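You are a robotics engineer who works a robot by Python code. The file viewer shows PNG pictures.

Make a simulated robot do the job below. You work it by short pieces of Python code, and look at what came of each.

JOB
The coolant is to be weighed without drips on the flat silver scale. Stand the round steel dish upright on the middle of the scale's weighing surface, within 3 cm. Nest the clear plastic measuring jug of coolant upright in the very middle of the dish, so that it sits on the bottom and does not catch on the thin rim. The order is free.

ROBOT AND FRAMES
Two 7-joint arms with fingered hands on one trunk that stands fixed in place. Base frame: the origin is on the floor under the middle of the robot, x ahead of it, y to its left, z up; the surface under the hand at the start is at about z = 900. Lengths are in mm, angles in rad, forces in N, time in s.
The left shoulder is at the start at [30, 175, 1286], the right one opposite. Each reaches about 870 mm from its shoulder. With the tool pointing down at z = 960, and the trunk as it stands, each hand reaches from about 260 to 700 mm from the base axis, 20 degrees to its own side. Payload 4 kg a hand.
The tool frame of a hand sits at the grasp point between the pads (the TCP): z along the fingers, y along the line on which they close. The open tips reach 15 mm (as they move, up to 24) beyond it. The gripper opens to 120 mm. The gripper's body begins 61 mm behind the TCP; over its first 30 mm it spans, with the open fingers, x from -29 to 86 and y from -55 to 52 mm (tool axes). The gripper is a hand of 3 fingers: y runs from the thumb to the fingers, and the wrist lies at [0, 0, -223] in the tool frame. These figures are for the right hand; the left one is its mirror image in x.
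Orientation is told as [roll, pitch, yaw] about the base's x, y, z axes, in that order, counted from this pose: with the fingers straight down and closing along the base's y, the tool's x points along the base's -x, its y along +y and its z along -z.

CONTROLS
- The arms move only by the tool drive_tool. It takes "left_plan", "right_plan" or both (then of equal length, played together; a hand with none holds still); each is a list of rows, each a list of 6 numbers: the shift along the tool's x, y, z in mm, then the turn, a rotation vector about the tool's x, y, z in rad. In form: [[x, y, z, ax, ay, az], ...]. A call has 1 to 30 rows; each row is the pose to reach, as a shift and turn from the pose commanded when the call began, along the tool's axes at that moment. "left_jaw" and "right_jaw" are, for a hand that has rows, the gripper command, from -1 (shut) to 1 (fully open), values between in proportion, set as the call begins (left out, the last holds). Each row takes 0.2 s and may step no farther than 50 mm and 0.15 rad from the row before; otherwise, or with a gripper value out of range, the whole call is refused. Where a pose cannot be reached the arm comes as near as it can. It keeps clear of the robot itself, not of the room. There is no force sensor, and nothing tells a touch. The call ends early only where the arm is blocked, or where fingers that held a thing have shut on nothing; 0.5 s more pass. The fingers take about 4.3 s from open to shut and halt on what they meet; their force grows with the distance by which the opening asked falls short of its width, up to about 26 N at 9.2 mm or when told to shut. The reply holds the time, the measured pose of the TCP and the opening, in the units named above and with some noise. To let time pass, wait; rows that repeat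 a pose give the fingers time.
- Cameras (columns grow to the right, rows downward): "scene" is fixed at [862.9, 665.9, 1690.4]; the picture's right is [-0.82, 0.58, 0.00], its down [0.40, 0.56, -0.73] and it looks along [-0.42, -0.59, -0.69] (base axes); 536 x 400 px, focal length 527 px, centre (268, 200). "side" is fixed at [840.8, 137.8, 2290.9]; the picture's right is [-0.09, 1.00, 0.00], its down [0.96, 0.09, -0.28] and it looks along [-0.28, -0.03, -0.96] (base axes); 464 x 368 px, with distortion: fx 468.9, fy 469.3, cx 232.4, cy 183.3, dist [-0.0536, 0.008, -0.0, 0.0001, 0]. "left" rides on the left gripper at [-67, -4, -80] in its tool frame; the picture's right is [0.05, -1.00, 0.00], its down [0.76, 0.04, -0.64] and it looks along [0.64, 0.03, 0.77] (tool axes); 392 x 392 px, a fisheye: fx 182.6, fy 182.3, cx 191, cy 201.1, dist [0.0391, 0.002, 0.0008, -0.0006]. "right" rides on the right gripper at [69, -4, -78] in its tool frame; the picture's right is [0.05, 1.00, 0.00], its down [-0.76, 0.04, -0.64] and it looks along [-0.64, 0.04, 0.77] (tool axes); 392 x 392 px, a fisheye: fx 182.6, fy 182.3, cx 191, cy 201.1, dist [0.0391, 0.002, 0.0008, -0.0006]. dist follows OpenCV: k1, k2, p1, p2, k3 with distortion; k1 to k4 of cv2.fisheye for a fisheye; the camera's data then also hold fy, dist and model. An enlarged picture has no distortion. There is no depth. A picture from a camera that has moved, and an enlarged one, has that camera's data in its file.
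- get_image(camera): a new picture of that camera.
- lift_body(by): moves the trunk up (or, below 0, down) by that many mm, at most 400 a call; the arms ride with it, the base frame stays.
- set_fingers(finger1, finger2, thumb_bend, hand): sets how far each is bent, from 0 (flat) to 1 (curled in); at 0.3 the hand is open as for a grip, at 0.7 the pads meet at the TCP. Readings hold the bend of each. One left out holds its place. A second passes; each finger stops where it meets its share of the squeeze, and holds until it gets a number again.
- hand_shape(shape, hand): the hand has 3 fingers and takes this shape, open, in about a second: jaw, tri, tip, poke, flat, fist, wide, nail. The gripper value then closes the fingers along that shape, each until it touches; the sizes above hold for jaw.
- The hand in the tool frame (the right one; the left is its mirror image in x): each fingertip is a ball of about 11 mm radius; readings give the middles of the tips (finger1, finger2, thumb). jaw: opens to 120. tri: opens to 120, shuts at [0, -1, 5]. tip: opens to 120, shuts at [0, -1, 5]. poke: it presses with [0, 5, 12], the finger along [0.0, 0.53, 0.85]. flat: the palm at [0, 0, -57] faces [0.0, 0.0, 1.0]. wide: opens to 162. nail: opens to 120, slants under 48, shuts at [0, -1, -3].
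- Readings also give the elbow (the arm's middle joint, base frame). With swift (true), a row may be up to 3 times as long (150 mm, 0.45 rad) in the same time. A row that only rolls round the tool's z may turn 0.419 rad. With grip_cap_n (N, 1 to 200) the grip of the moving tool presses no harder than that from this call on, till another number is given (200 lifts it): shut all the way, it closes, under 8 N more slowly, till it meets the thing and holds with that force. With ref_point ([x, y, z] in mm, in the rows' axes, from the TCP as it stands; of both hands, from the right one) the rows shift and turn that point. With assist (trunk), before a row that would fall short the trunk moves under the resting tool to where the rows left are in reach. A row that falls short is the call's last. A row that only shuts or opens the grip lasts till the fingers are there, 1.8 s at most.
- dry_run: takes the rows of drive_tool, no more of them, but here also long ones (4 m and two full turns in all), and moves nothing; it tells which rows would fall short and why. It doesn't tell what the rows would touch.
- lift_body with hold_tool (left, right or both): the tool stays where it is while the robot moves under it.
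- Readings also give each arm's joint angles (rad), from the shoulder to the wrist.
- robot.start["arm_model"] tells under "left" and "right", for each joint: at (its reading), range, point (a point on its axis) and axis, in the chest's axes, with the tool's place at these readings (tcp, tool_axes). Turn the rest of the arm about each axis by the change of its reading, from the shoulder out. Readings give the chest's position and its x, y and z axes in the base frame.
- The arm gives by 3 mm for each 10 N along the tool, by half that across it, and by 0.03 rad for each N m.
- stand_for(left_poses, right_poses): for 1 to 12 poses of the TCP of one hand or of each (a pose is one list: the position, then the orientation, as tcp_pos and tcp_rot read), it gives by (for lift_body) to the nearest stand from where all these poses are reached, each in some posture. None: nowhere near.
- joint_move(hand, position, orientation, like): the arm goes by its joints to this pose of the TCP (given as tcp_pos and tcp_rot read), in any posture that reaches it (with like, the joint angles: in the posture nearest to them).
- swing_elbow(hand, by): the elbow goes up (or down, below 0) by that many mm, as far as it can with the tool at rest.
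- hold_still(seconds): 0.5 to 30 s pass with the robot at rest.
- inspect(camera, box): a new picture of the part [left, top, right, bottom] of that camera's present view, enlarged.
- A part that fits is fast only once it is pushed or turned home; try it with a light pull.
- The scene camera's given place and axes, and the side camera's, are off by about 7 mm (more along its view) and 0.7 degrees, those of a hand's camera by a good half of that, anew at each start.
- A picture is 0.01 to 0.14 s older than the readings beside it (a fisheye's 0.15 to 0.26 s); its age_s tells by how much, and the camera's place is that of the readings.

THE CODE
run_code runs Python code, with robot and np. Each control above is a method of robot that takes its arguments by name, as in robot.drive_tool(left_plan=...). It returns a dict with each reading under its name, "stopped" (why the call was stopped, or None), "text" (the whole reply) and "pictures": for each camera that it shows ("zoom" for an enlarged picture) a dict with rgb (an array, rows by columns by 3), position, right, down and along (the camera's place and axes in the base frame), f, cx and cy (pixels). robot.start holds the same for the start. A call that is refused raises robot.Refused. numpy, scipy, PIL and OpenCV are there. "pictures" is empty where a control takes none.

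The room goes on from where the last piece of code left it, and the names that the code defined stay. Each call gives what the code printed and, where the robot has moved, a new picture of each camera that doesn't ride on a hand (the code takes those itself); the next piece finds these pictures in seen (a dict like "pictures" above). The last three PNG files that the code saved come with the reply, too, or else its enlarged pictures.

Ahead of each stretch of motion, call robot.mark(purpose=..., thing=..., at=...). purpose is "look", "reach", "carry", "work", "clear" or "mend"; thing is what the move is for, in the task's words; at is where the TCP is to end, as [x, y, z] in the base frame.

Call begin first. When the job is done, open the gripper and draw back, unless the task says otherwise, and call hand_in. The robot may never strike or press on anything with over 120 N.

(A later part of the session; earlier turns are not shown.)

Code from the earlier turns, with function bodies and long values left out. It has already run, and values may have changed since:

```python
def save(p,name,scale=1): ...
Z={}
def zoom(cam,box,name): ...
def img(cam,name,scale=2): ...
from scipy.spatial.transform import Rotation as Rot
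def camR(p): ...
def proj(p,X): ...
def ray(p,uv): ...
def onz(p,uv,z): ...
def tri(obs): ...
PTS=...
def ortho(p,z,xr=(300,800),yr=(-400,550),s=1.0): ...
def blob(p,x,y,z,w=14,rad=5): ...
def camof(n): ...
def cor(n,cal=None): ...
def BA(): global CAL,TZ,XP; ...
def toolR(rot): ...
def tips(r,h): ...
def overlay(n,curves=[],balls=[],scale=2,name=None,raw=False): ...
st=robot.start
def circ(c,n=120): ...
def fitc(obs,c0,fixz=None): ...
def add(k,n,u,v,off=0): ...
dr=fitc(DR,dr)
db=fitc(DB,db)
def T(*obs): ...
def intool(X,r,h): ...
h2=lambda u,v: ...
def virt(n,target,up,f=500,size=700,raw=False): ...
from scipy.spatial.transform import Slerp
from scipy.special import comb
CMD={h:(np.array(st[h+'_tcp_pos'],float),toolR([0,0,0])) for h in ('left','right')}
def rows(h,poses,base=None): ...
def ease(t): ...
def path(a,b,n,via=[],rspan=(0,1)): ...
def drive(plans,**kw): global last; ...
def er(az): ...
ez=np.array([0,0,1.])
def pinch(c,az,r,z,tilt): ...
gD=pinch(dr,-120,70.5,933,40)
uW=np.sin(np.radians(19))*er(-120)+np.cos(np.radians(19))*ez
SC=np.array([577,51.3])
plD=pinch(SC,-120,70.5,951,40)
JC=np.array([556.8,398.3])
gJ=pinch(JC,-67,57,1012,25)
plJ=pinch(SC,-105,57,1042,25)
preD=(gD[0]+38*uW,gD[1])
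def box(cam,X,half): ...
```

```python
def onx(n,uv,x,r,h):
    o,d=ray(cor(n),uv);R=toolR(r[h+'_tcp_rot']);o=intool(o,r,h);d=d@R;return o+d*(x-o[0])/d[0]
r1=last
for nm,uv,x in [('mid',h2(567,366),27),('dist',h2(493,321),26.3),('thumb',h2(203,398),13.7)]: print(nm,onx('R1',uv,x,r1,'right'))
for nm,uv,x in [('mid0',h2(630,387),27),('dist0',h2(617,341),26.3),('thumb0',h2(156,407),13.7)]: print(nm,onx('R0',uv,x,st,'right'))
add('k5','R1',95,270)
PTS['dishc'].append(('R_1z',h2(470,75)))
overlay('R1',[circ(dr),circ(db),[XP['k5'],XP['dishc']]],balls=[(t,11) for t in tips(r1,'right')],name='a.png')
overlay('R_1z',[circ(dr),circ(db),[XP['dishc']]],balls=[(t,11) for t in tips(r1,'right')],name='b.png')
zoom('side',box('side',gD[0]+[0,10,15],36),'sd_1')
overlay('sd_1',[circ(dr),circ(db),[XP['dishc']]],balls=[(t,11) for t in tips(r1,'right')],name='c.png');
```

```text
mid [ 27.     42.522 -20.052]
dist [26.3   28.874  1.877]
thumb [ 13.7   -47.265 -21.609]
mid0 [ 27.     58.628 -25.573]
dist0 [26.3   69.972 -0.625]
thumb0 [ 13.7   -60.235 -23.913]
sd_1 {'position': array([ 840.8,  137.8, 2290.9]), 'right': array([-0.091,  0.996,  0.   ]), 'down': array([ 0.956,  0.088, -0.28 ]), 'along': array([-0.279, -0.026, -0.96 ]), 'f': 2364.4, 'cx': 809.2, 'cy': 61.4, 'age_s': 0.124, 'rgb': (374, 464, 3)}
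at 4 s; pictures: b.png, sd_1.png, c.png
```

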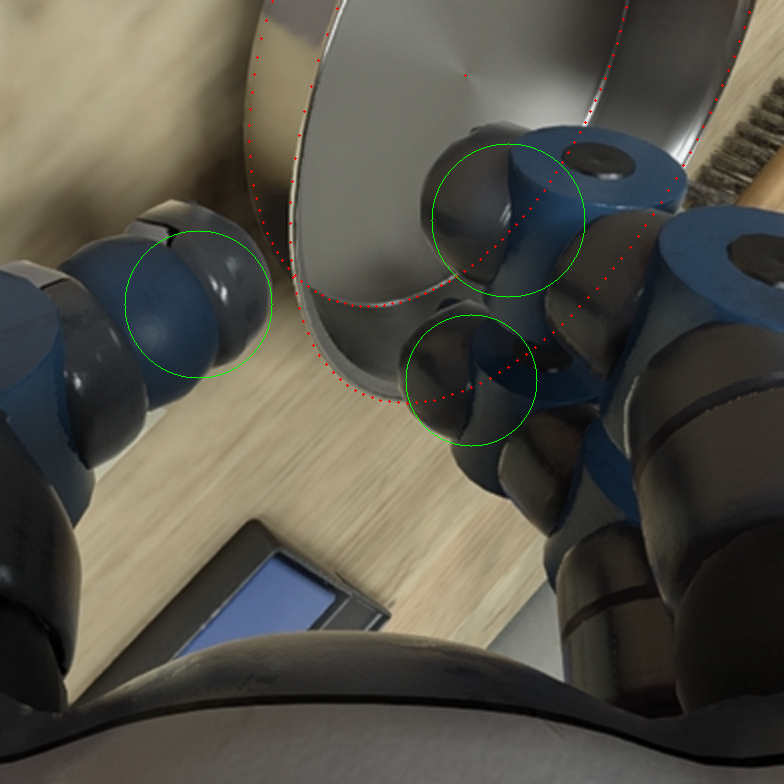

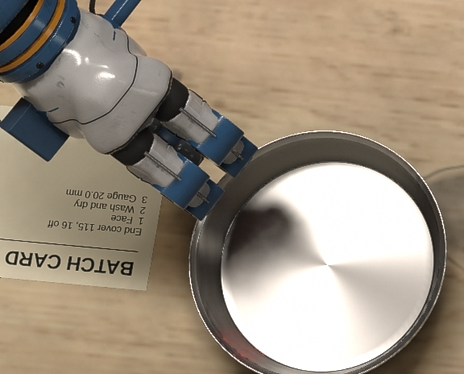

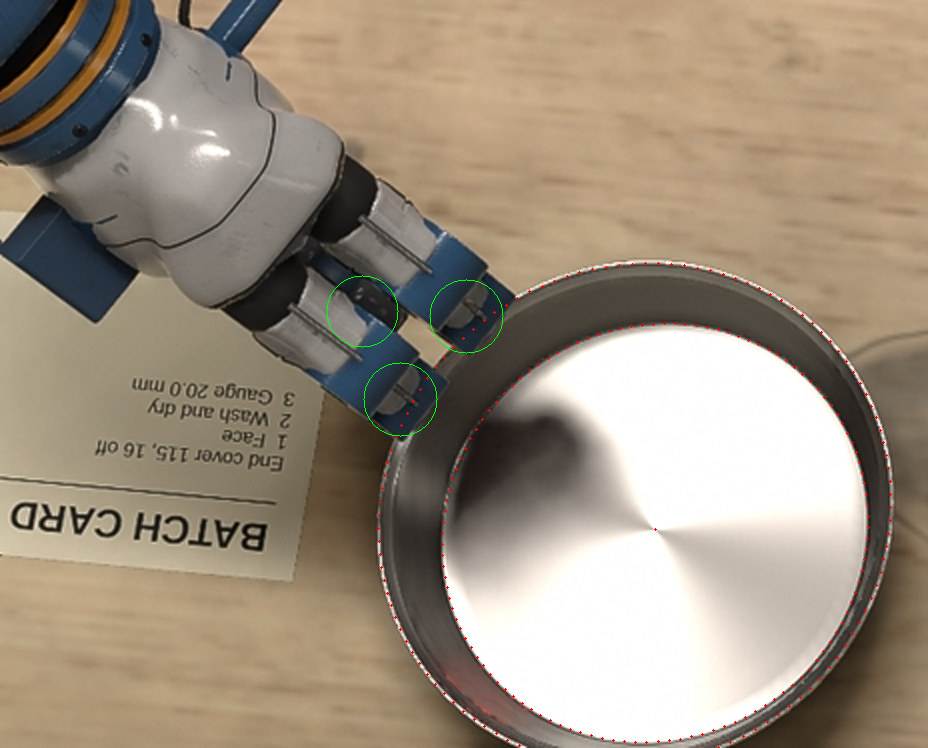

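```python
gD=pinch(dr,-120,69.7,930.7,45)
robot.mark(purpose='reach',thing='round steel dish',at=[float(v) for v in gD[0]])
drive({'right':path(CMD['right'],gD,6)},right_jaw=15/60-1)
if last['stopped'] is None:
    drive({'right':[gD]},right_jaw=-1)
r2=last
img('right','R2');zoom('right',[125,110,275,270],'R_2z');zoom('scene',box('scene',[590,-180,935],50),'sc_2')
overlay('R2',[circ(dr),circ(db)],name='a.png');overlay('R_2z',[circ(dr),circ(db)],name='b.png');overlay('sc_2',[circ(dr),circ(db)],name='c.png');
```

```text
t: 5.5
left_tcp_pos: [456.8, 242.6, 1238.0]
left_tcp_rot: [-0.001, 0.002, 0.001]
left_width: 120.0
left_shape: jaw
left_bend: [0.3, 0.3, 0.3]
left_fingertips: [[-15.6, 70.9, 5.4], [15.5, 71.0, 5.5], [-0.1, -72.0, 2.8]]
left_joint angles: [-0.023, 0.323, -0.037, 1.754, -0.382, 1.093, 1.742]
left_elbow: [171.1, 273.7, 1573.4]
right_tcp_pos: [560.8, -231.6, 930.3]
right_tcp_rot: [0.782, 0.001, -0.523]
right_width: 16.0
right_shape: jaw
right_bend: [0.65, 0.65, 0.65]
right_fingertips: [[15.4, 18.9, 4.7], [-14.8, 18.7, 4.6], [-0.4, -19.2, 2.7]]
right_joint angles: [0.859, 1.211, 0.569, 1.433, -0.072, 0.471, -1.714]
right_elbow: [255.4, -423.9, 1287.9]
right joints allow a turn about the tool's z of: [5.585, -1.92]
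trunk travel left (down, up): [-347.0, 193.0]
chest position: [0.1, 0.8, 1284.7]
chest axes: [[1.0, 0.0003, -0.0004], [-0.0003, 1.0, 0.0], [0.0004, 0.0, 1.0]]
t: 7.5
left_tcp_pos: [457.1, 242.5, 1237.9]
left_tcp_rot: [-0.001, 0.004, 0.001]
left_width: 120.0
left_shape: jaw
left_bend: [0.3, 0.3, 0.3]
left_fingertips: [[-15.6, 70.9, 5.4], [15.5, 71.0, 5.5], [-0.1, -72.0, 2.8]]
left_joint angles: [-0.023, 0.323, -0.037, 1.754, -0.382, 1.093, 1.742]
left_elbow: [171.1, 273.7, 1573.4]
right_tcp_pos: [561.1, -232.0, 929.6]
right_tcp_rot: [0.784, 0.001, -0.523]
right_width: 7.5
right_shape: jaw
right_bend: [0.73, 0.73, 0.74]
right_fingertips: [[14.7, 16.0, 3.0], [-14.8, 15.3, 4.6], [0.1, -7.3, 1.0]]
right_joint angles: [0.862, 1.211, 0.572, 1.433, -0.072, 0.475, -1.717]
right_elbow: [254.1, -423.1, 1288.8]
right joints allow a turn about the tool's z of: [5.585, -1.92]
trunk travel left (down, up): [-347.0, 193.0]
chest position: [0.4, 0.7, 1284.6]
chest axes: [[1.0, 0.0002, -0.0006], [-0.0002, 1.0, 0.0], [0.0006, 0.0, 1.0]]
R2 {'position': array([ 474.8, -249.7,  980.8]), 'right': array([0.305, 0.64 , 0.705]), 'down': array([ 0.451, -0.749,  0.485]), 'along': array([ 0.839,  0.17 , -0.518]), 'f': 182.6, 'cx': 191.0, 'cy': 201.1, 'fy': 182.3, 'dist': array([ 0.039,  0.002,  0.001, -0.001]), 'model': 'fisheye', 'age_s': 0.186, 'rgb': (392, 392, 3)}
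R_2z {'position': array([ 474.8, -249.7,  980.8]), 'right': array([0.305, 0.64 , 0.705]), 'down': array([ 0.451, -0.749,  0.485]), 'along': array([ 0.839,  0.17 , -0.518]), 'f': 391.3, 'cx': 171.2, 'cy': 226.6, 'age_s': 0.186, 'rgb': (392, 392, 3)}
sc_2 {'position': array([ 862.9,  665.9, 1690.4]), 'right': array([-0.816,  0.578,  0.   ]), 'down': array([ 0.398,  0.561, -0.726]), 'along': array([-0.42 , -0.592, -0.688]), 'f': 2108.4, 'cx': 768.0, 'cy': 256.0, 'age_s': 0.105, 'rgb': (400, 536, 3)}
at 8 s; pictures: scene, side, a.png, b.png, c.png
```

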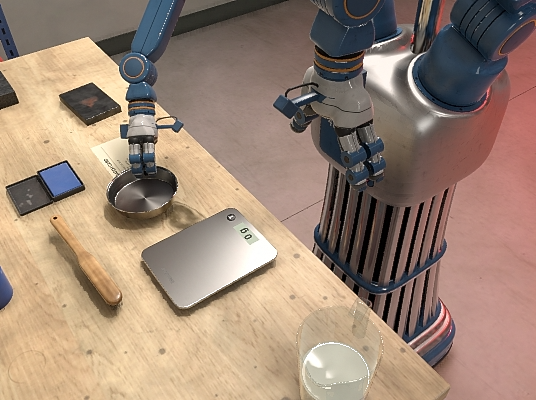

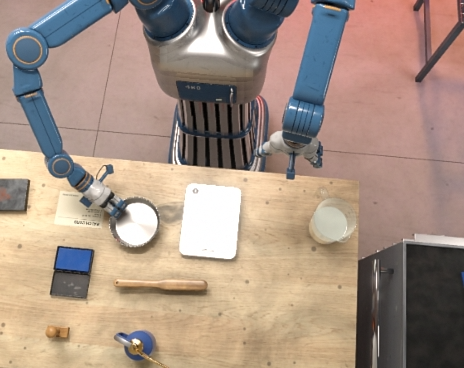

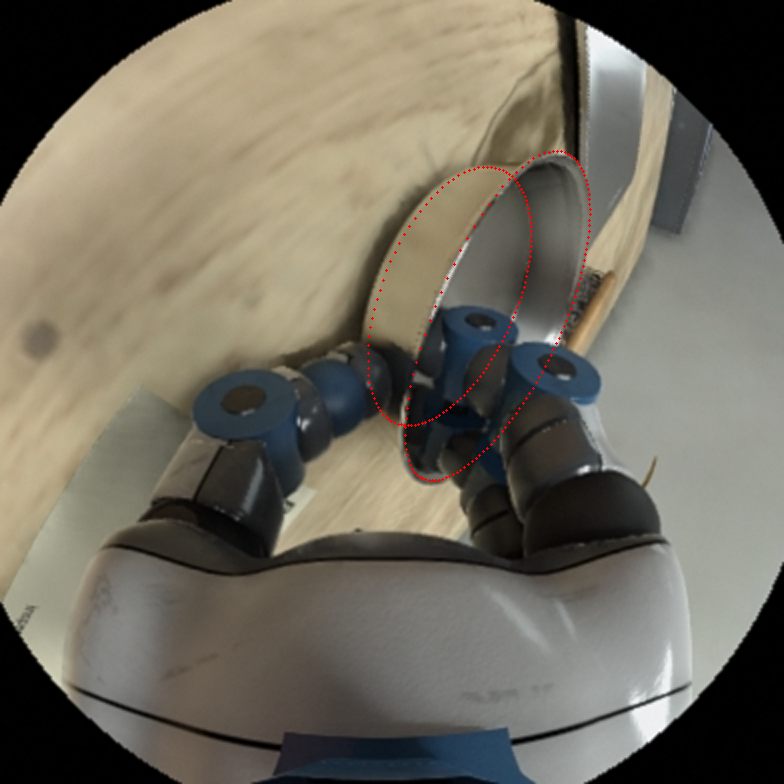

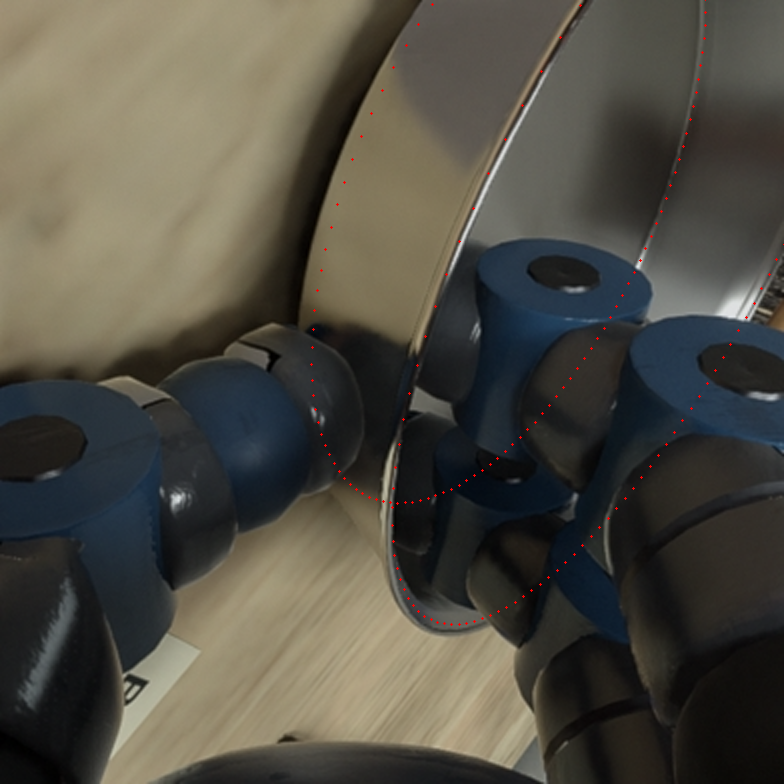

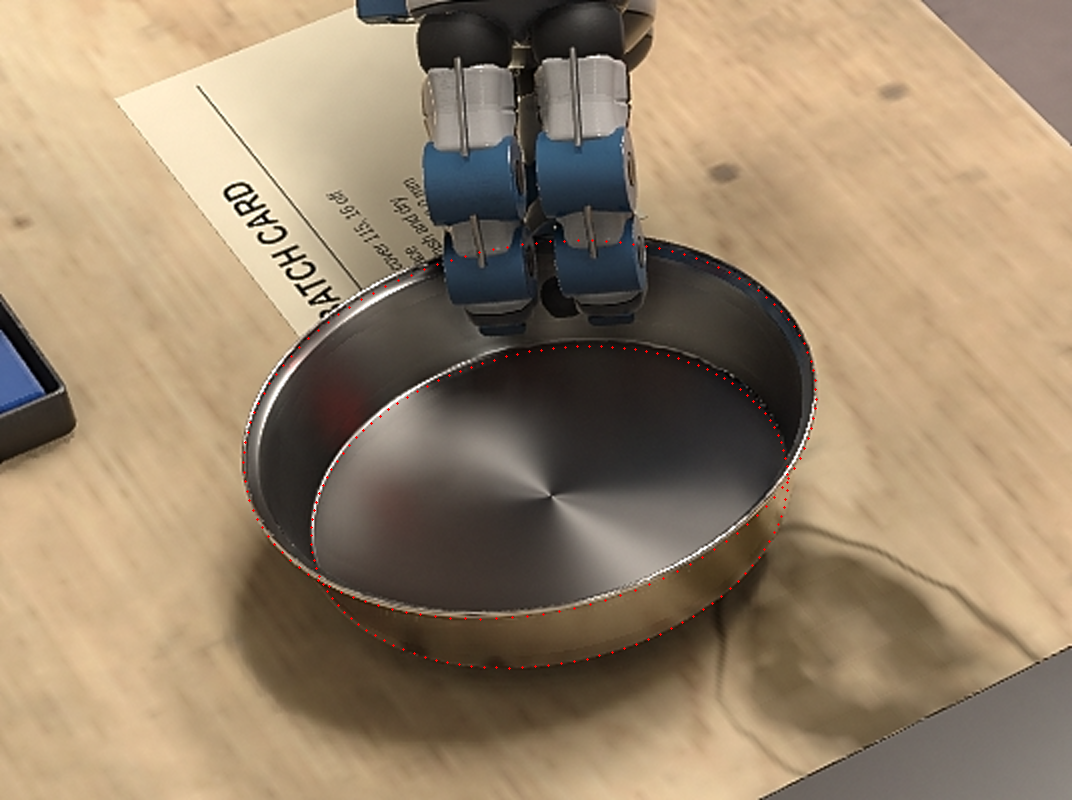

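```python
dP=np.r_[SC-dr[:2],18.]
robot.mark(purpose='carry',thing='round steel dish',at=[float(v) for v in gD[0]+dP])
up=(gD[0]+[-1,12,60],gD[1])
drive({'right':path(CMD['right'],up,6,via=[gD[0]+40*ez])})
r3=last
def carried(P,ra,rb,h): return np.asarray(rb[h+'_tcp_pos'])+intool(P,ra,h)@toolR(rb[h+'_tcp_rot']).T
cv=[carried(circ(c),r2,r3,'right') for c in (dr,db)]
img('right','R3');zoom('scene',box('scene',[590,-165,975],55),'sc_3')
overlay('R3',cv,name='a.png');overlay('sc_3',cv,name='c.png');
```

```text
t: 9.2
left_tcp_pos: [457.1, 242.4, 1237.8]
left_tcp_rot: [-0.001, 0.004, 0.001]
left_width: 120.0
left_shape: jaw
left_bend: [0.3, 0.3, 0.3]
left_fingertips: [[-15.6, 70.9, 5.4], [15.5, 71.0, 5.5], [-0.1, -72.0, 2.8]]
left_joint angles: [-0.023, 0.323, -0.037, 1.754, -0.382, 1.093, 1.742]
left_elbow: [171.1, 273.7, 1573.4]
right_tcp_pos: [562.0, -217.4, 989.5]
right_tcp_rot: [0.783, 0.002, -0.524]
right_width: 7.2
right_shape: jaw
right_bend: [0.72, 0.73, 0.74]
right_fingertips: [[14.9, 16.3, 3.8], [-14.8, 15.3, 4.6], [0.1, -7.3, 1.0]]
right_joint angles: [0.831, 1.061, 0.586, 1.56, -0.045, 0.457, -1.63]
right_elbow: [253.0, -423.8, 1340.0]
right joints allow a turn about the tool's z of: [5.411, -2.094]
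trunk travel left (down, up): [-347.0, 193.0]
chest position: [0.4, 0.6, 1284.6]
chest axes: [[1.0, 0.0002, -0.0006], [-0.0002, 1.0, 0.0001], [0.0006, -0.0001, 1.0]]
R3 {'position': array([ 474.6, -234.8, 1041.5]), 'right': array([0.307, 0.641, 0.704]), 'down': array([ 0.451, -0.749,  0.485]), 'along': array([ 0.838,  0.169, -0.519]), 'f': 182.6, 'cx': 191.0, 'cy': 201.1, 'fy': 182.3, 'dist': array([ 0.039,  0.002,  0.001, -0.001]), 'model': 'fisheye', 'age_s': 0.175, 'rgb': (392, 392, 3)}
sc_3 {'position': array([ 862.9,  665.9, 1690.4]), 'right': array([-0.816,  0.578,  0.   ]), 'down': array([ 0.398,  0.561, -0.726]), 'along': array([-0.42 , -0.592, -0.688]), 'f': 1916.7, 'cx': 724.4, 'cy': 290.9, 'age_s': 0.093, 'rgb': (400, 536, 3)}
at 9 s; pictures: scene, side, sc_3.png, a.png, c.png
```

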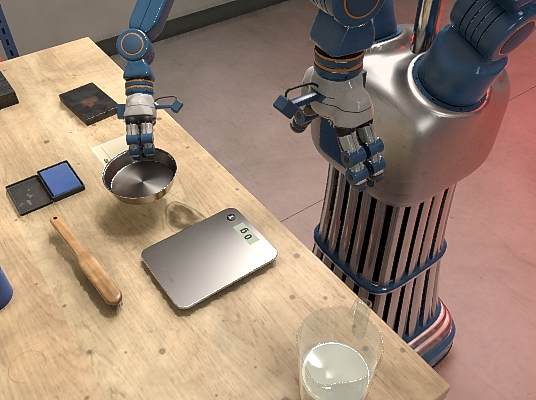

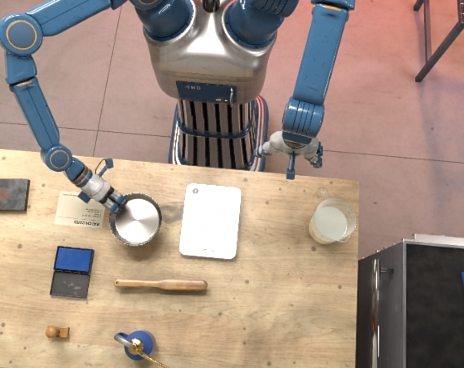

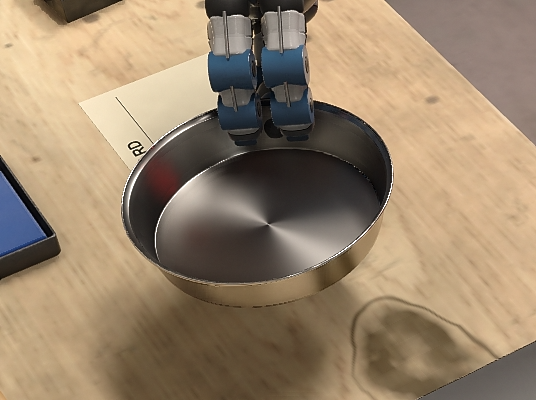

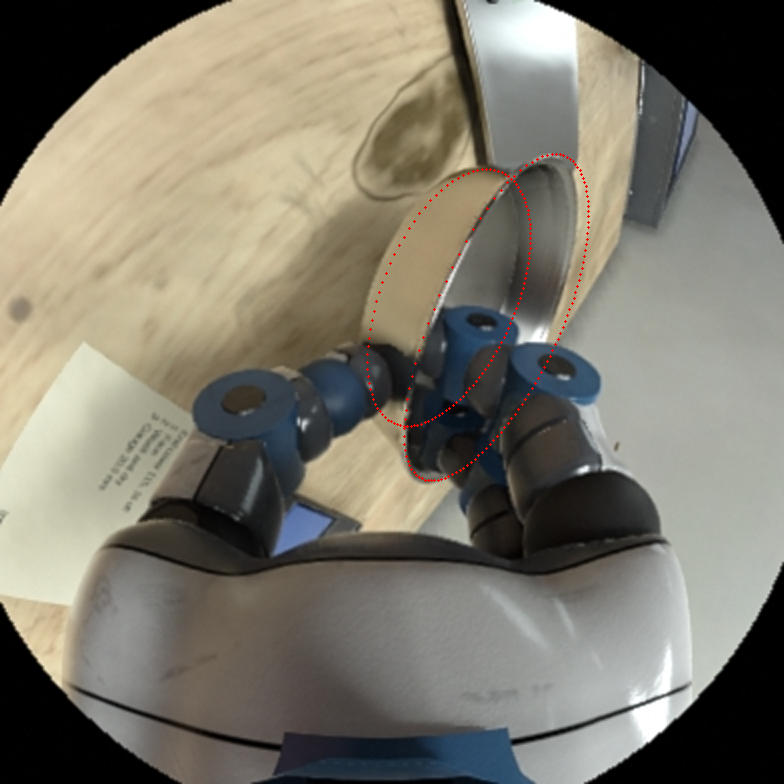

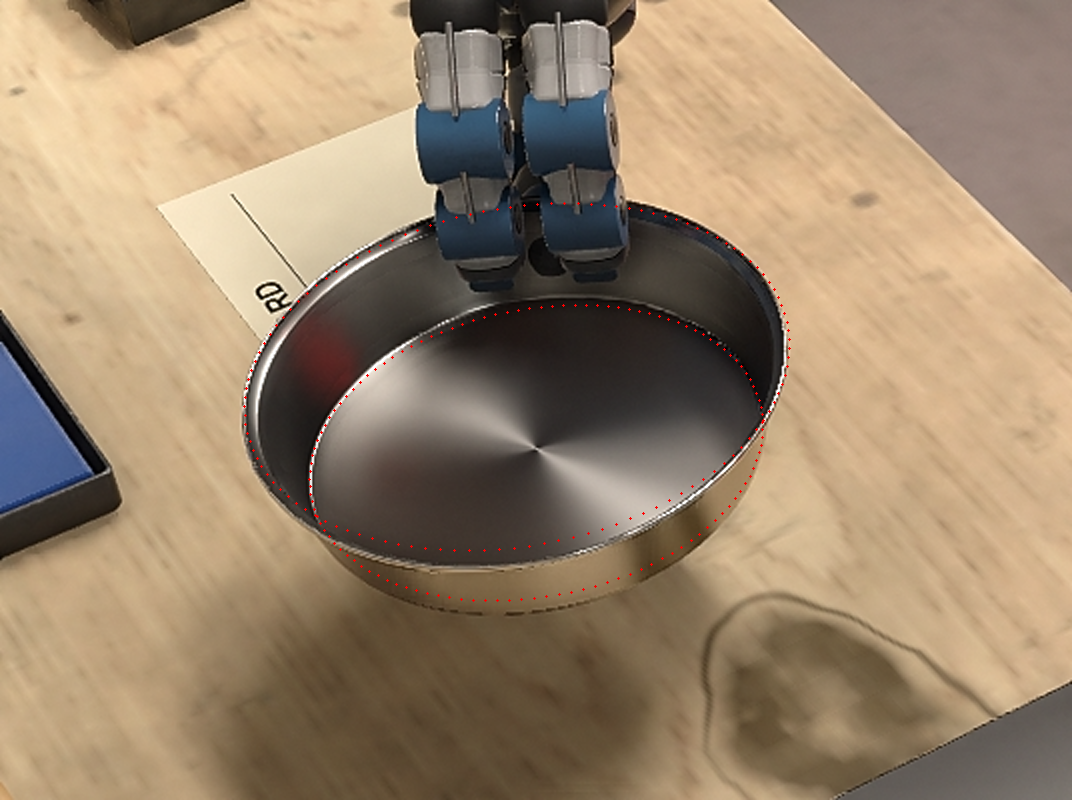

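```python
plD=pinch(SC,-120,69.7,930.7+18.0,47)
robot.mark(purpose='carry',thing='round steel dish',at=[float(v) for v in plD[0]])
pp=path(CMD['right'],plD,18,via=[CMD['right'][0]+[-5,70,18],plD[0]+65*ez,plD[0]+55*ez],rspan=(0,0.7))
print(np.array([p for p,_ in pp]))
drive({'right':pp})
r4=last
def shifted(c,xy,dz): return np.array([xy[0],xy[1],c[2]+dz,c[3]])
cv=[circ(shifted(c,SC,18.2)) for c in (dr,db)]
img('right','R4');zoom('scene',box('scene',[560,51,935],62),'sc_4');zoom('side',box('side',[565,51,935],45),'sd_4')
overlay('R4',cv,name='a.png');overlay('sc_4',cv,name='b.png');overlay('sd_4',cv,name='c.png');
```

```text
[[ 560.335 -214.926  991.16 ]
 [ 559.936 -209.502  992.452]
 [ 559.256 -200.6    994.352]
 [ 558.292 -188.457  996.605]
 [ 557.055 -173.421  998.974]
 [ 555.573 -155.94  1001.256]
 [ 553.887 -136.543 1003.268]
 [ 552.048 -115.822 1004.824]
 [ 550.116  -94.412 1005.7  ]
 [ 548.154  -72.989 1005.584]
 [ 546.235  -52.288 1003.948]
 [ 544.453  -33.29   999.73 ]
 [ 543.03   -18.259  990.817]
 [ 542.347  -11.113  977.539]
 [ 542.18    -9.368  965.295]
 [ 542.152   -9.086  956.172]
 [ 542.15    -9.062  950.582]
 [ 542.15    -9.062  948.7  ]]
t: 13.2
left_tcp_pos: [457.1, 242.6, 1237.9]
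left_tcp_rot: [-0.001, 0.004, 0.001]
left_width: 120.0
left_shape: jaw
left_bend: [0.3, 0.3, 0.3]
left_fingertips: [[-15.6, 70.9, 5.4], [15.5, 71.0, 5.5], [-0.1, -72.0, 2.8]]
left_joint angles: [-0.023, 0.323, -0.037, 1.754, -0.382, 1.093, 1.742]
left_elbow: [171.1, 273.7, 1573.4]
right_tcp_pos: [542.9, -11.6, 947.4]
right_tcp_rot: [0.819, -0.003, -0.523]
right_width: 6.8
right_shape: jaw
right_bend: [0.73, 0.73, 0.74]
right_fingertips: [[15.3, 15.9, 3.3], [-15.2, 14.5, 4.6], [0.1, -7.3, 1.0]]
right_joint angles: [0.506, 1.246, 0.52, 1.737, -0.04, -0.03, -1.464]
right_elbow: [323.4, -335.2, 1305.4]
right joints allow a turn about the tool's z of: [6.283, -3.142]
trunk travel left (down, up): [-347.0, 193.0]
chest position: [0.4, 0.8, 1284.7]
chest axes: [[1.0, 0.0001, -0.0006], [-0.0001, 1.0, 0.0], [0.0006, 0.0, 1.0]]
R4 {'position': array([453.2, -31.3, 997.2]), 'right': array([0.294, 0.617, 0.73 ]), 'down': array([ 0.441, -0.765,  0.469]), 'along': array([ 0.848,  0.184, -0.497]), 'f': 182.6, 'cx': 191.0, 'cy': 201.1, 'fy': 182.3, 'dist': array([ 0.039,  0.002,  0.001, -0.001]), 'model': 'fisheye', 'age_s': 0.186, 'rgb': (392, 392, 3)}
sc_4 {'position': array([ 862.9,  665.9, 1690.4]), 'right': array([-0.816,  0.578,  0.   ]), 'down': array([ 0.398,  0.561, -0.726]), 'along': array([-0.42 , -0.592, -0.688]), 'f': 1700.3, 'cx': 451.9, 'cy': 54.8, 'age_s': 0.104, 'rgb': (400, 536, 3)}
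sd_4 {'position': array([ 840.8,  137.8, 2290.9]), 'right': array([-0.091,  0.996,  0.   ]), 'down': array([ 0.956,  0.088, -0.28 ]), 'along': array([-0.279, -0.026, -0.96 ]), 'f': 1903.5, 'cx': 323.2, 'cy': 45.6, 'age_s': 0.127, 'rgb': (374, 464, 3)}
at 13 s; pictures: scene, side, a.png, b.png, c.png
```

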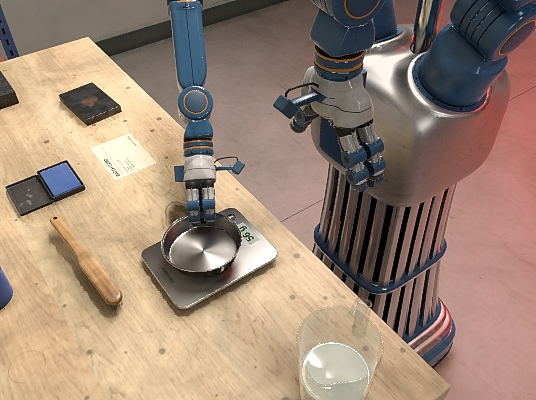

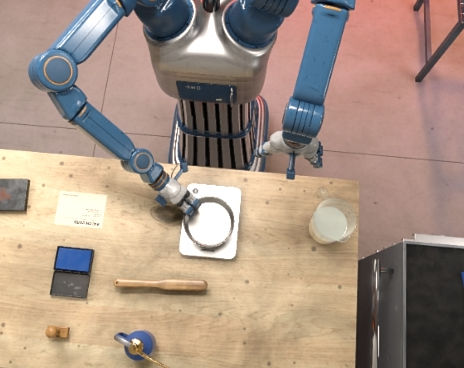

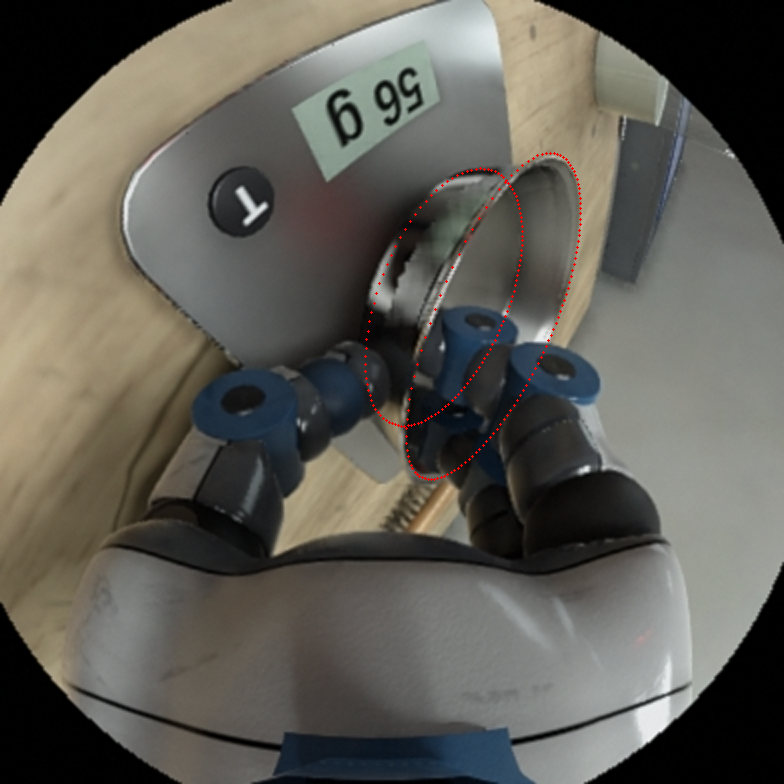

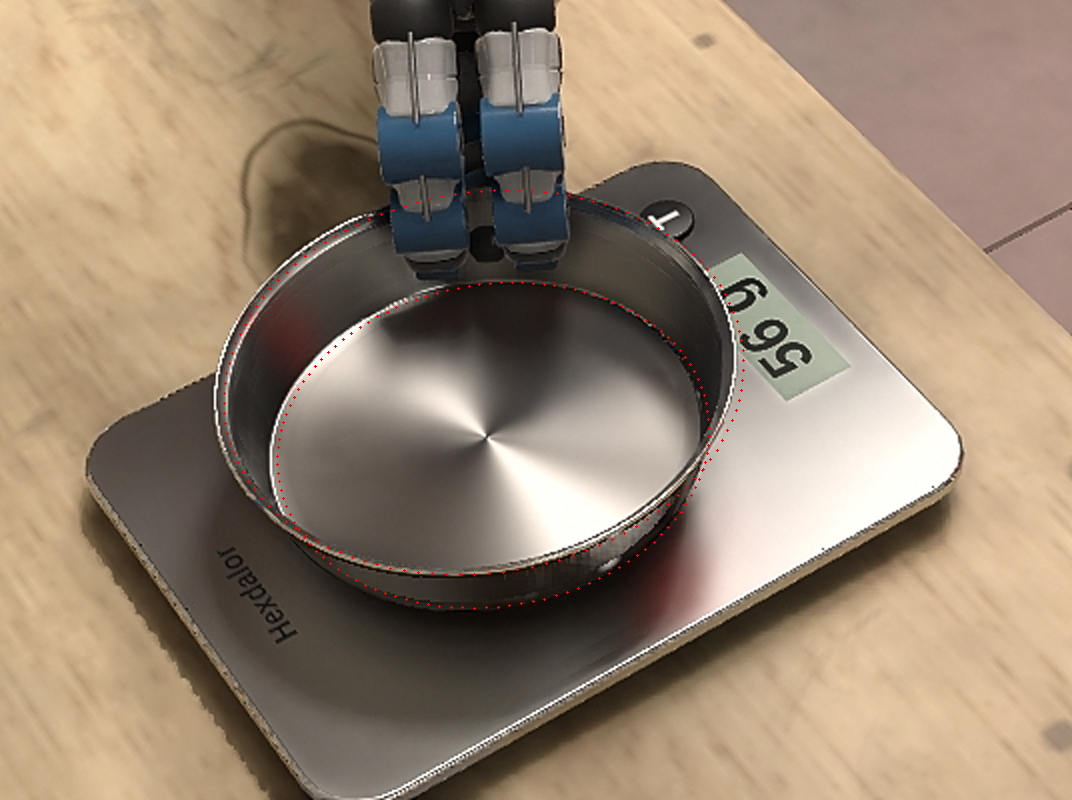

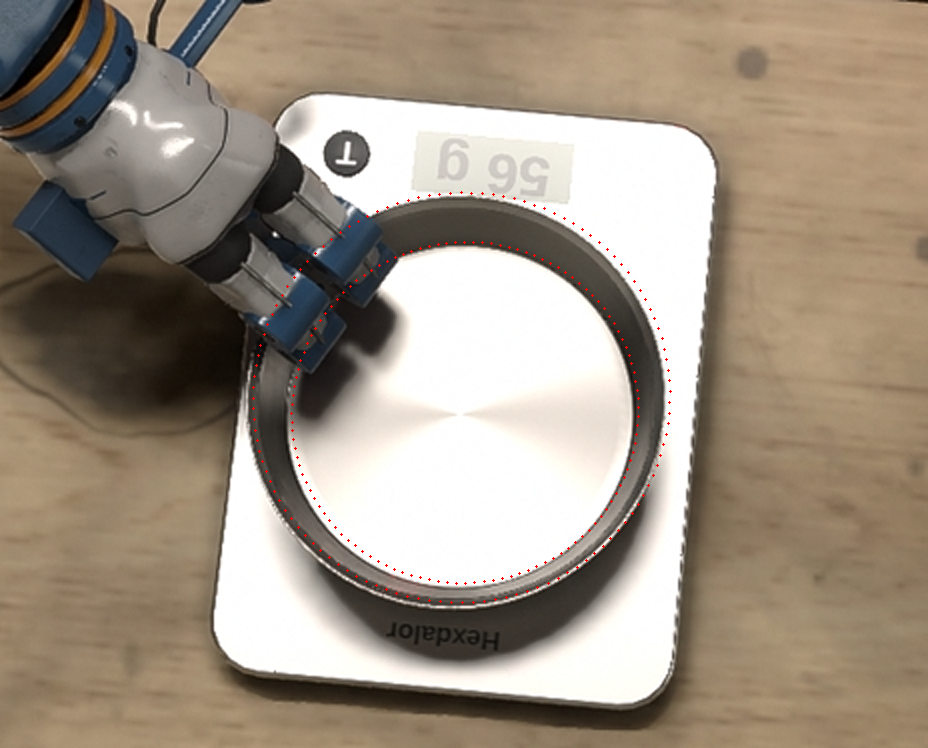

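```python
park=(np.array([480,-270,1110.]),toolR([np.radians(25),0,np.radians(-30)]))
robot.mark(purpose='clear',thing='round steel dish',at=[float(v) for v in park[0]])
drive({'right':[CMD['right']]},right_jaw=17/60-1)
if last['right_width']>13:
    p0=CMD['right'][0]
    pp=path(CMD['right'],park,15,via=[p0+60*uW,p0+110*uW],rspan=(0.25,1))
    drive({'right':pp})
zoom('scene',box('scene',[560,51,935],62),'sc_5');zoom('side',box('side',[565,51,935],45),'sd_5')
overlay('sc_5',cv,name='b.png');overlay('sd_5',cv,name='c.png');
```

```text
t: 14.7
left_tcp_pos: [456.9, 242.6, 1237.9]
left_tcp_rot: [-0.001, 0.002, 0.001]
left_width: 120.0
left_shape: jaw
left_bend: [0.3, 0.3, 0.3]
left_fingertips: [[-15.6, 70.9, 5.4], [15.5, 71.0, 5.5], [-0.1, -72.0, 2.8]]
left_joint angles: [-0.023, 0.323, -0.037, 1.754, -0.382, 1.093, 1.742]
left_elbow: [171.1, 273.7, 1573.4]
right_tcp_pos: [540.9, -11.6, 948.1]
right_tcp_rot: [0.819, -0.003, -0.523]
right_width: 17.0
right_shape: jaw
right_bend: [0.64, 0.65, 0.65]
right_fingertips: [[15.6, 18.7, 4.2], [-15.0, 19.3, 5.0], [-0.4, -18.9, 2.9]]
right_joint angles: [0.506, 1.248, 0.52, 1.737, -0.04, -0.03, -1.463]
right_elbow: [323.4, -335.2, 1305.4]
right joints allow a turn about the tool's z of: [6.283, -3.142]
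trunk travel left (down, up): [-347.0, 193.0]
chest position: [0.1, 0.8, 1284.6]
chest axes: [[1.0, 0.0001, -0.0004], [-0.0001, 1.0, 0.0], [0.0004, 0.0, 1.0]]
t: 18.5
left_tcp_pos: [456.7, 242.5, 1238.0]
left_tcp_rot: [-0.001, 0.002, 0.001]
left_width: 120.0
left_shape: jaw
left_bend: [0.3, 0.3, 0.3]
left_fingertips: [[-15.6, 70.9, 5.4], [15.5, 71.0, 5.5], [-0.1, -72.0, 2.8]]
left_joint angles: [-0.023, 0.323, -0.037, 1.754, -0.382, 1.093, 1.742]
left_elbow: [171.1, 273.7, 1573.4]
right_tcp_pos: [480.0, -272.4, 1110.0]
right_tcp_rot: [0.434, 0.003, -0.523]
right_width: 17.9
right_shape: jaw
right_bend: [0.65, 0.65, 0.64]
right_fingertips: [[15.6, 18.7, 4.2], [-15.0, 19.3, 5.0], [-0.9, -20.1, 3.1]]
right_joint angles: [0.614, 0.517, 0.307, 1.85, -0.079, 0.613, -1.382]
right_elbow: [195.8, -365.0, 1505.0]
right joints allow a turn about the tool's z of: [5.236, -2.443]
trunk travel left (down, up): [-347.0, 193.0]
chest position: [0.0, 0.7, 1284.5]
chest axes: [[1.0, 0.0, -0.0003], [0.0, 1.0, 0.0001], [0.0003, -0.0001, 1.0]]
sc_5 {'position': array([ 862.9,  665.9, 1690.4]), 'right': array([-0.816,  0.578,  0.   ]), 'down': array([ 0.398,  0.561, -0.726]), 'along': array([-0.42 , -0.592, -0.688]), 'f': 1700.3, 'cx': 451.9, 'cy': 54.8, 'age_s': 0.07, 'rgb': (400, 536, 3)}
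sd_5 {'position': array([ 840.8,  137.8, 2290.9]), 'right': array([-0.091,  0.996,  0.   ]), 'down': array([ 0.956,  0.088, -0.28 ]), 'along': array([-0.279, -0.026, -0.96 ]), 'f': 1903.5, 'cx': 323.2, 'cy': 45.6, 'age_s': 0.092, 'rgb': (374, 464, 3)}
at 19 s; pictures: scene, side, sd_5.png, b.png, c.png
```

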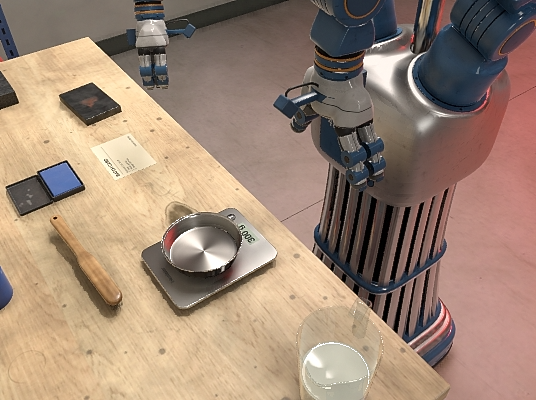

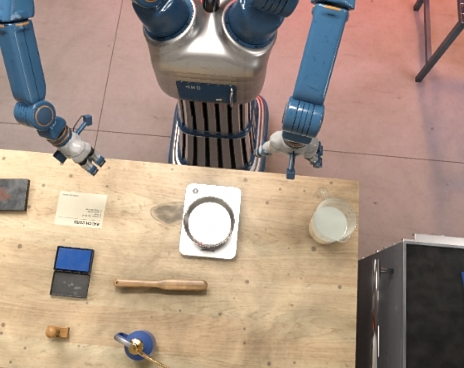

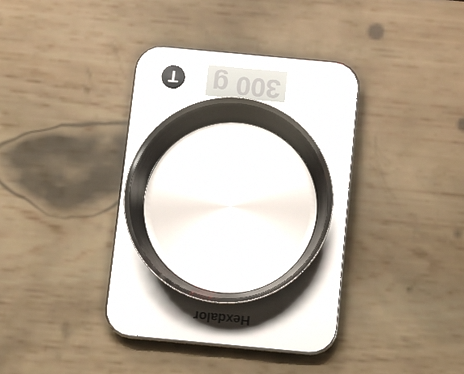

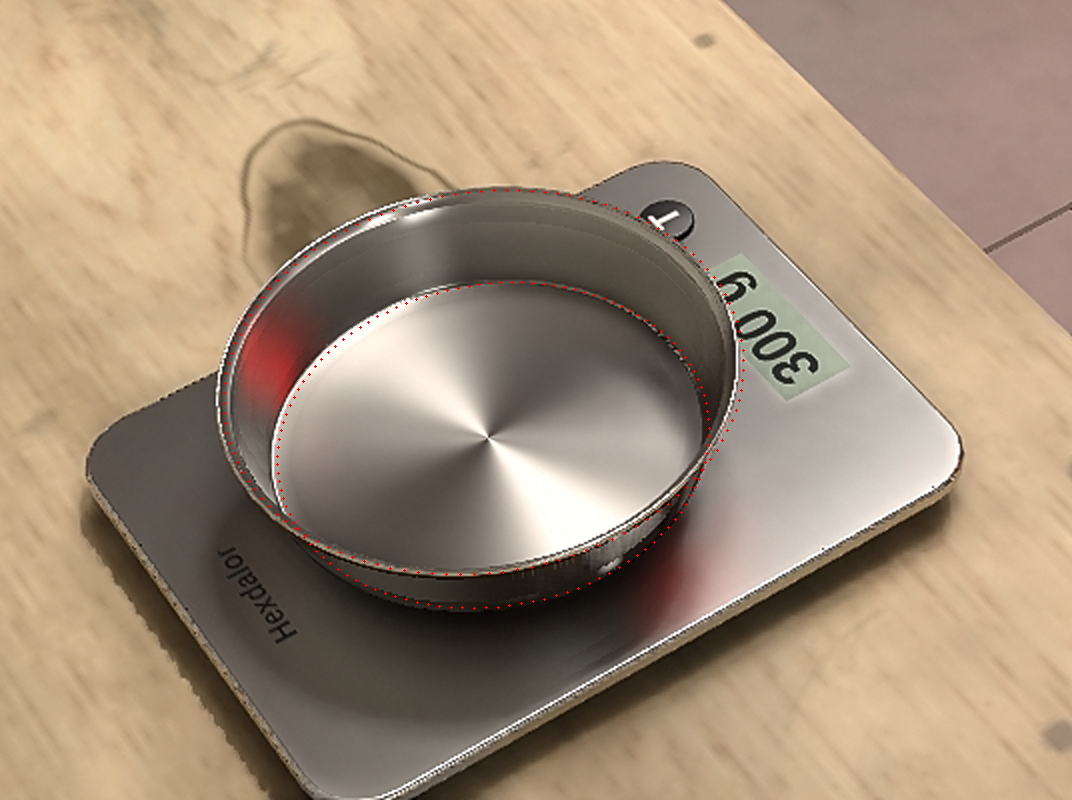

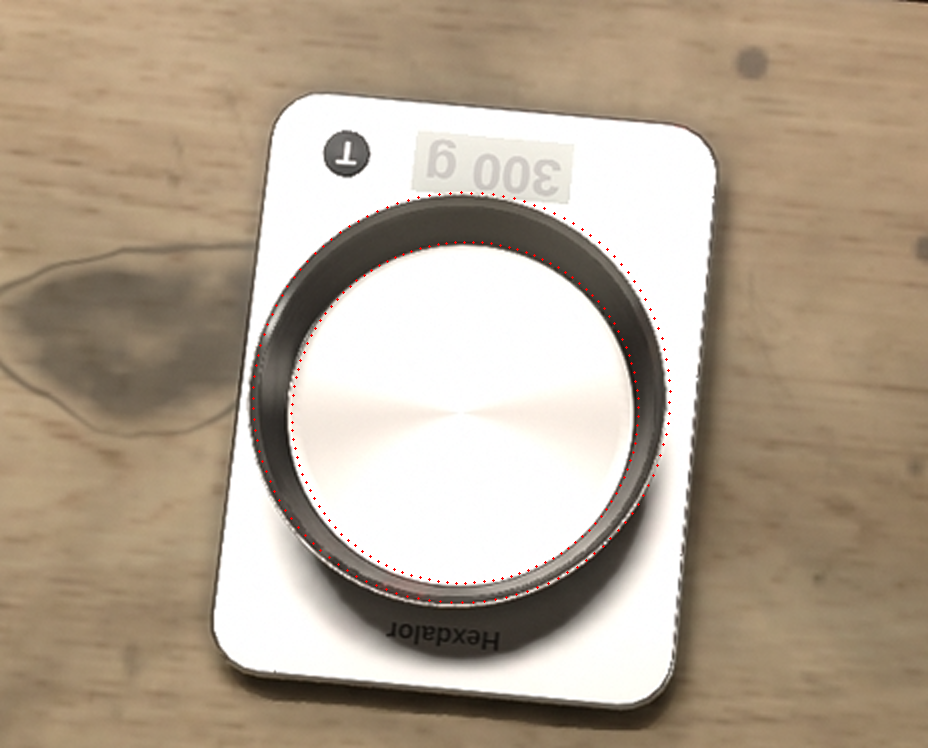

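```python
DC,e=T(('sc_5',h2(489.5,437.5)),('sd_5',h2(462,413)));print(DC,e)
for a0,a1 in [(-90,-115),(-100,-120),(-80,-110)]:
    gJ=pinch(JC,a0,56,1002,33);plJ=pinch(DC,a1,56,1032,33)
    print(a0,a1,robot.dry_run(left_plan=rows('left',[(gJ[0]+75*ez,gJ[1]),gJ,(gJ[0]+100*ez,gJ[1]),(plJ[0]+70*ez,plJ[1]),plJ,(plJ[0]+100*ez,plJ[1])]))['text'])
```

```text
[578.063  50.423 930.371] [0.1, 0.1]
-90 -115 every row is in reach
left fingertips at the last pose, as now bent (base frame): [[593.0, 49.0, 1166.0], [566.0, 62.0, 1166.0], [529.0, -54.0, 1090.0]]
-100 -120 every row is in reach
left fingertips at the last pose, as now bent (base frame): [[593.0, 48.0, 1166.0], [567.0, 63.0, 1166.0], [520.0, -50.0, 1090.0]]
-80 -110 every row is in reach
left fingertips at the last pose, as now bent (base frame): [[593.0, 51.0, 1166.0], [565.0, 61.0, 1166.0], [538.0, -58.0, 1090.0]]
at 19 s; pictures: scene, side
```

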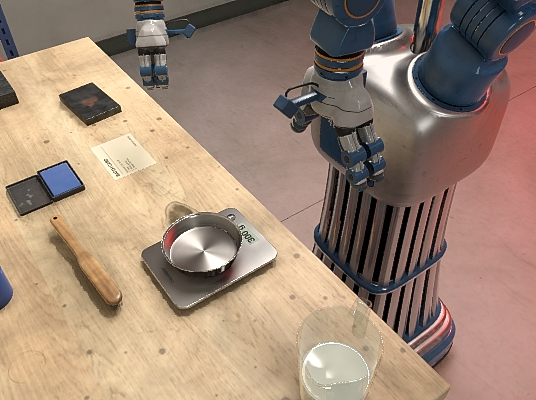

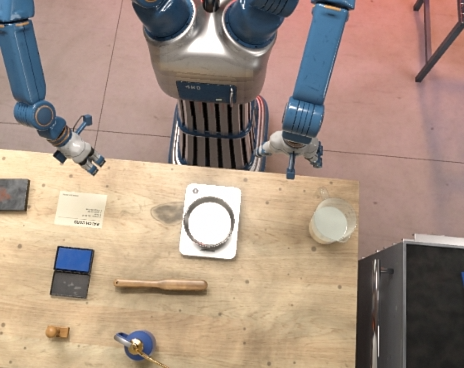

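```python
gJ=pinch(JC,-90,56,1002,33)
robot.mark(purpose='reach',thing='clear plastic measuring jug of coolant',at=[float(v) for v in gJ[0]])
preJ=pinch(JC,-90,59,1072,33)
drive({'left':path(CMD['left'],preJ,16,via=[preJ[0]+70*ez],rspan=(0,0.9))},left_jaw=22/60-1)
r5=last
img('left','L1');zoom('scene',[270,255,410,400],'sc_6');zoom('side',[285,180,375,260],'sd_6')
jr2=np.r_[JC,1043,58.7];jl2=np.r_[JC,963,51.5];jb2=np.r_[JC,900,50.5]
cj=[circ(c) for c in (jr2,jl2,jb2)];bl=[(t,11) for t in tips(r5,'left')]
overlay('L1',cj,bl,3,name='a.png');overlay('sc_6',cj,bl,name='b.png');overlay('sd_6',cj,bl,name='c.png');
```

```text
t: 22.2
left_tcp_pos: [554.5, 337.7, 1071.5]
left_tcp_rot: [0.577, -0.001, 0.002]
left_width: 22.8
left_shape: jaw
left_bend: [0.63, 0.63, 0.63]
left_fingertips: [[-15.2, 22.1, 5.0], [15.1, 22.0, 5.0], [0.3, -22.8, 2.5]]
left_joint angles: [-0.113, 0.923, -0.326, 1.452, -0.88, 0.927, 2.094]
left_elbow: [316.6, 213.9, 1455.6]
right_tcp_pos: [481.3, -271.3, 1108.2]
right_tcp_rot: [0.434, 0.003, -0.523]
right_width: 17.9
right_shape: jaw
right_bend: [0.65, 0.65, 0.64]
right_fingertips: [[15.6, 18.7, 4.2], [-15.0, 19.3, 5.0], [-0.9, -20.1, 3.1]]
right_joint angles: [0.613, 0.517, 0.307, 1.85, -0.079, 0.611, -1.382]
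right_elbow: [195.8, -365.0, 1505.0]
left joints allow a turn about the tool's z of: [5.236, -2.094]
trunk travel left (down, up): [-347.0, 193.0]
chest position: [0.2, 0.8, 1284.5]
chest axes: [[1.0, 0.0, -0.0005], [0.0, 1.0, 0.0], [0.0005, 0.0, 1.0]]
L1 {'position': array([ 622.8,  292. , 1137.3]), 'right': array([-0.052, -0.837, -0.544]), 'down': array([-0.765, -0.317,  0.561]), 'along': array([-0.642,  0.446, -0.623]), 'f': 182.6, 'cx': 191.0, 'cy': 201.1, 'fy': 182.3, 'dist': array([ 0.039,  0.002,  0.001, -0.001]), 'model': 'fisheye', 'age_s': 0.214, 'rgb': (392, 392, 3)}
sc_6 {'position': array([ 862.9,  665.9, 1690.4]), 'right': array([-0.816,  0.578,  0.   ]), 'down': array([ 0.398,  0.561, -0.726]), 'along': array([-0.42 , -0.592, -0.688]), 'f': 1454.1, 'cx': 69.4, 'cy': -151.7, 'age_s': 0.063, 'rgb': (400, 536, 3)}
sd_6 {'position': array([ 840.8,  137.8, 2290.9]), 'right': array([-0.091,  0.996,  0.   ]), 'down': array([ 0.956,  0.088, -0.28 ]), 'along': array([-0.279, -0.026, -0.96 ]), 'f': 2178.1, 'cx': -223.6, 'cy': 15.4, 'age_s': 0.086, 'rgb': (374, 464, 3)}
at 22 s; pictures: scene, side, a.png, b.png, c.png
```

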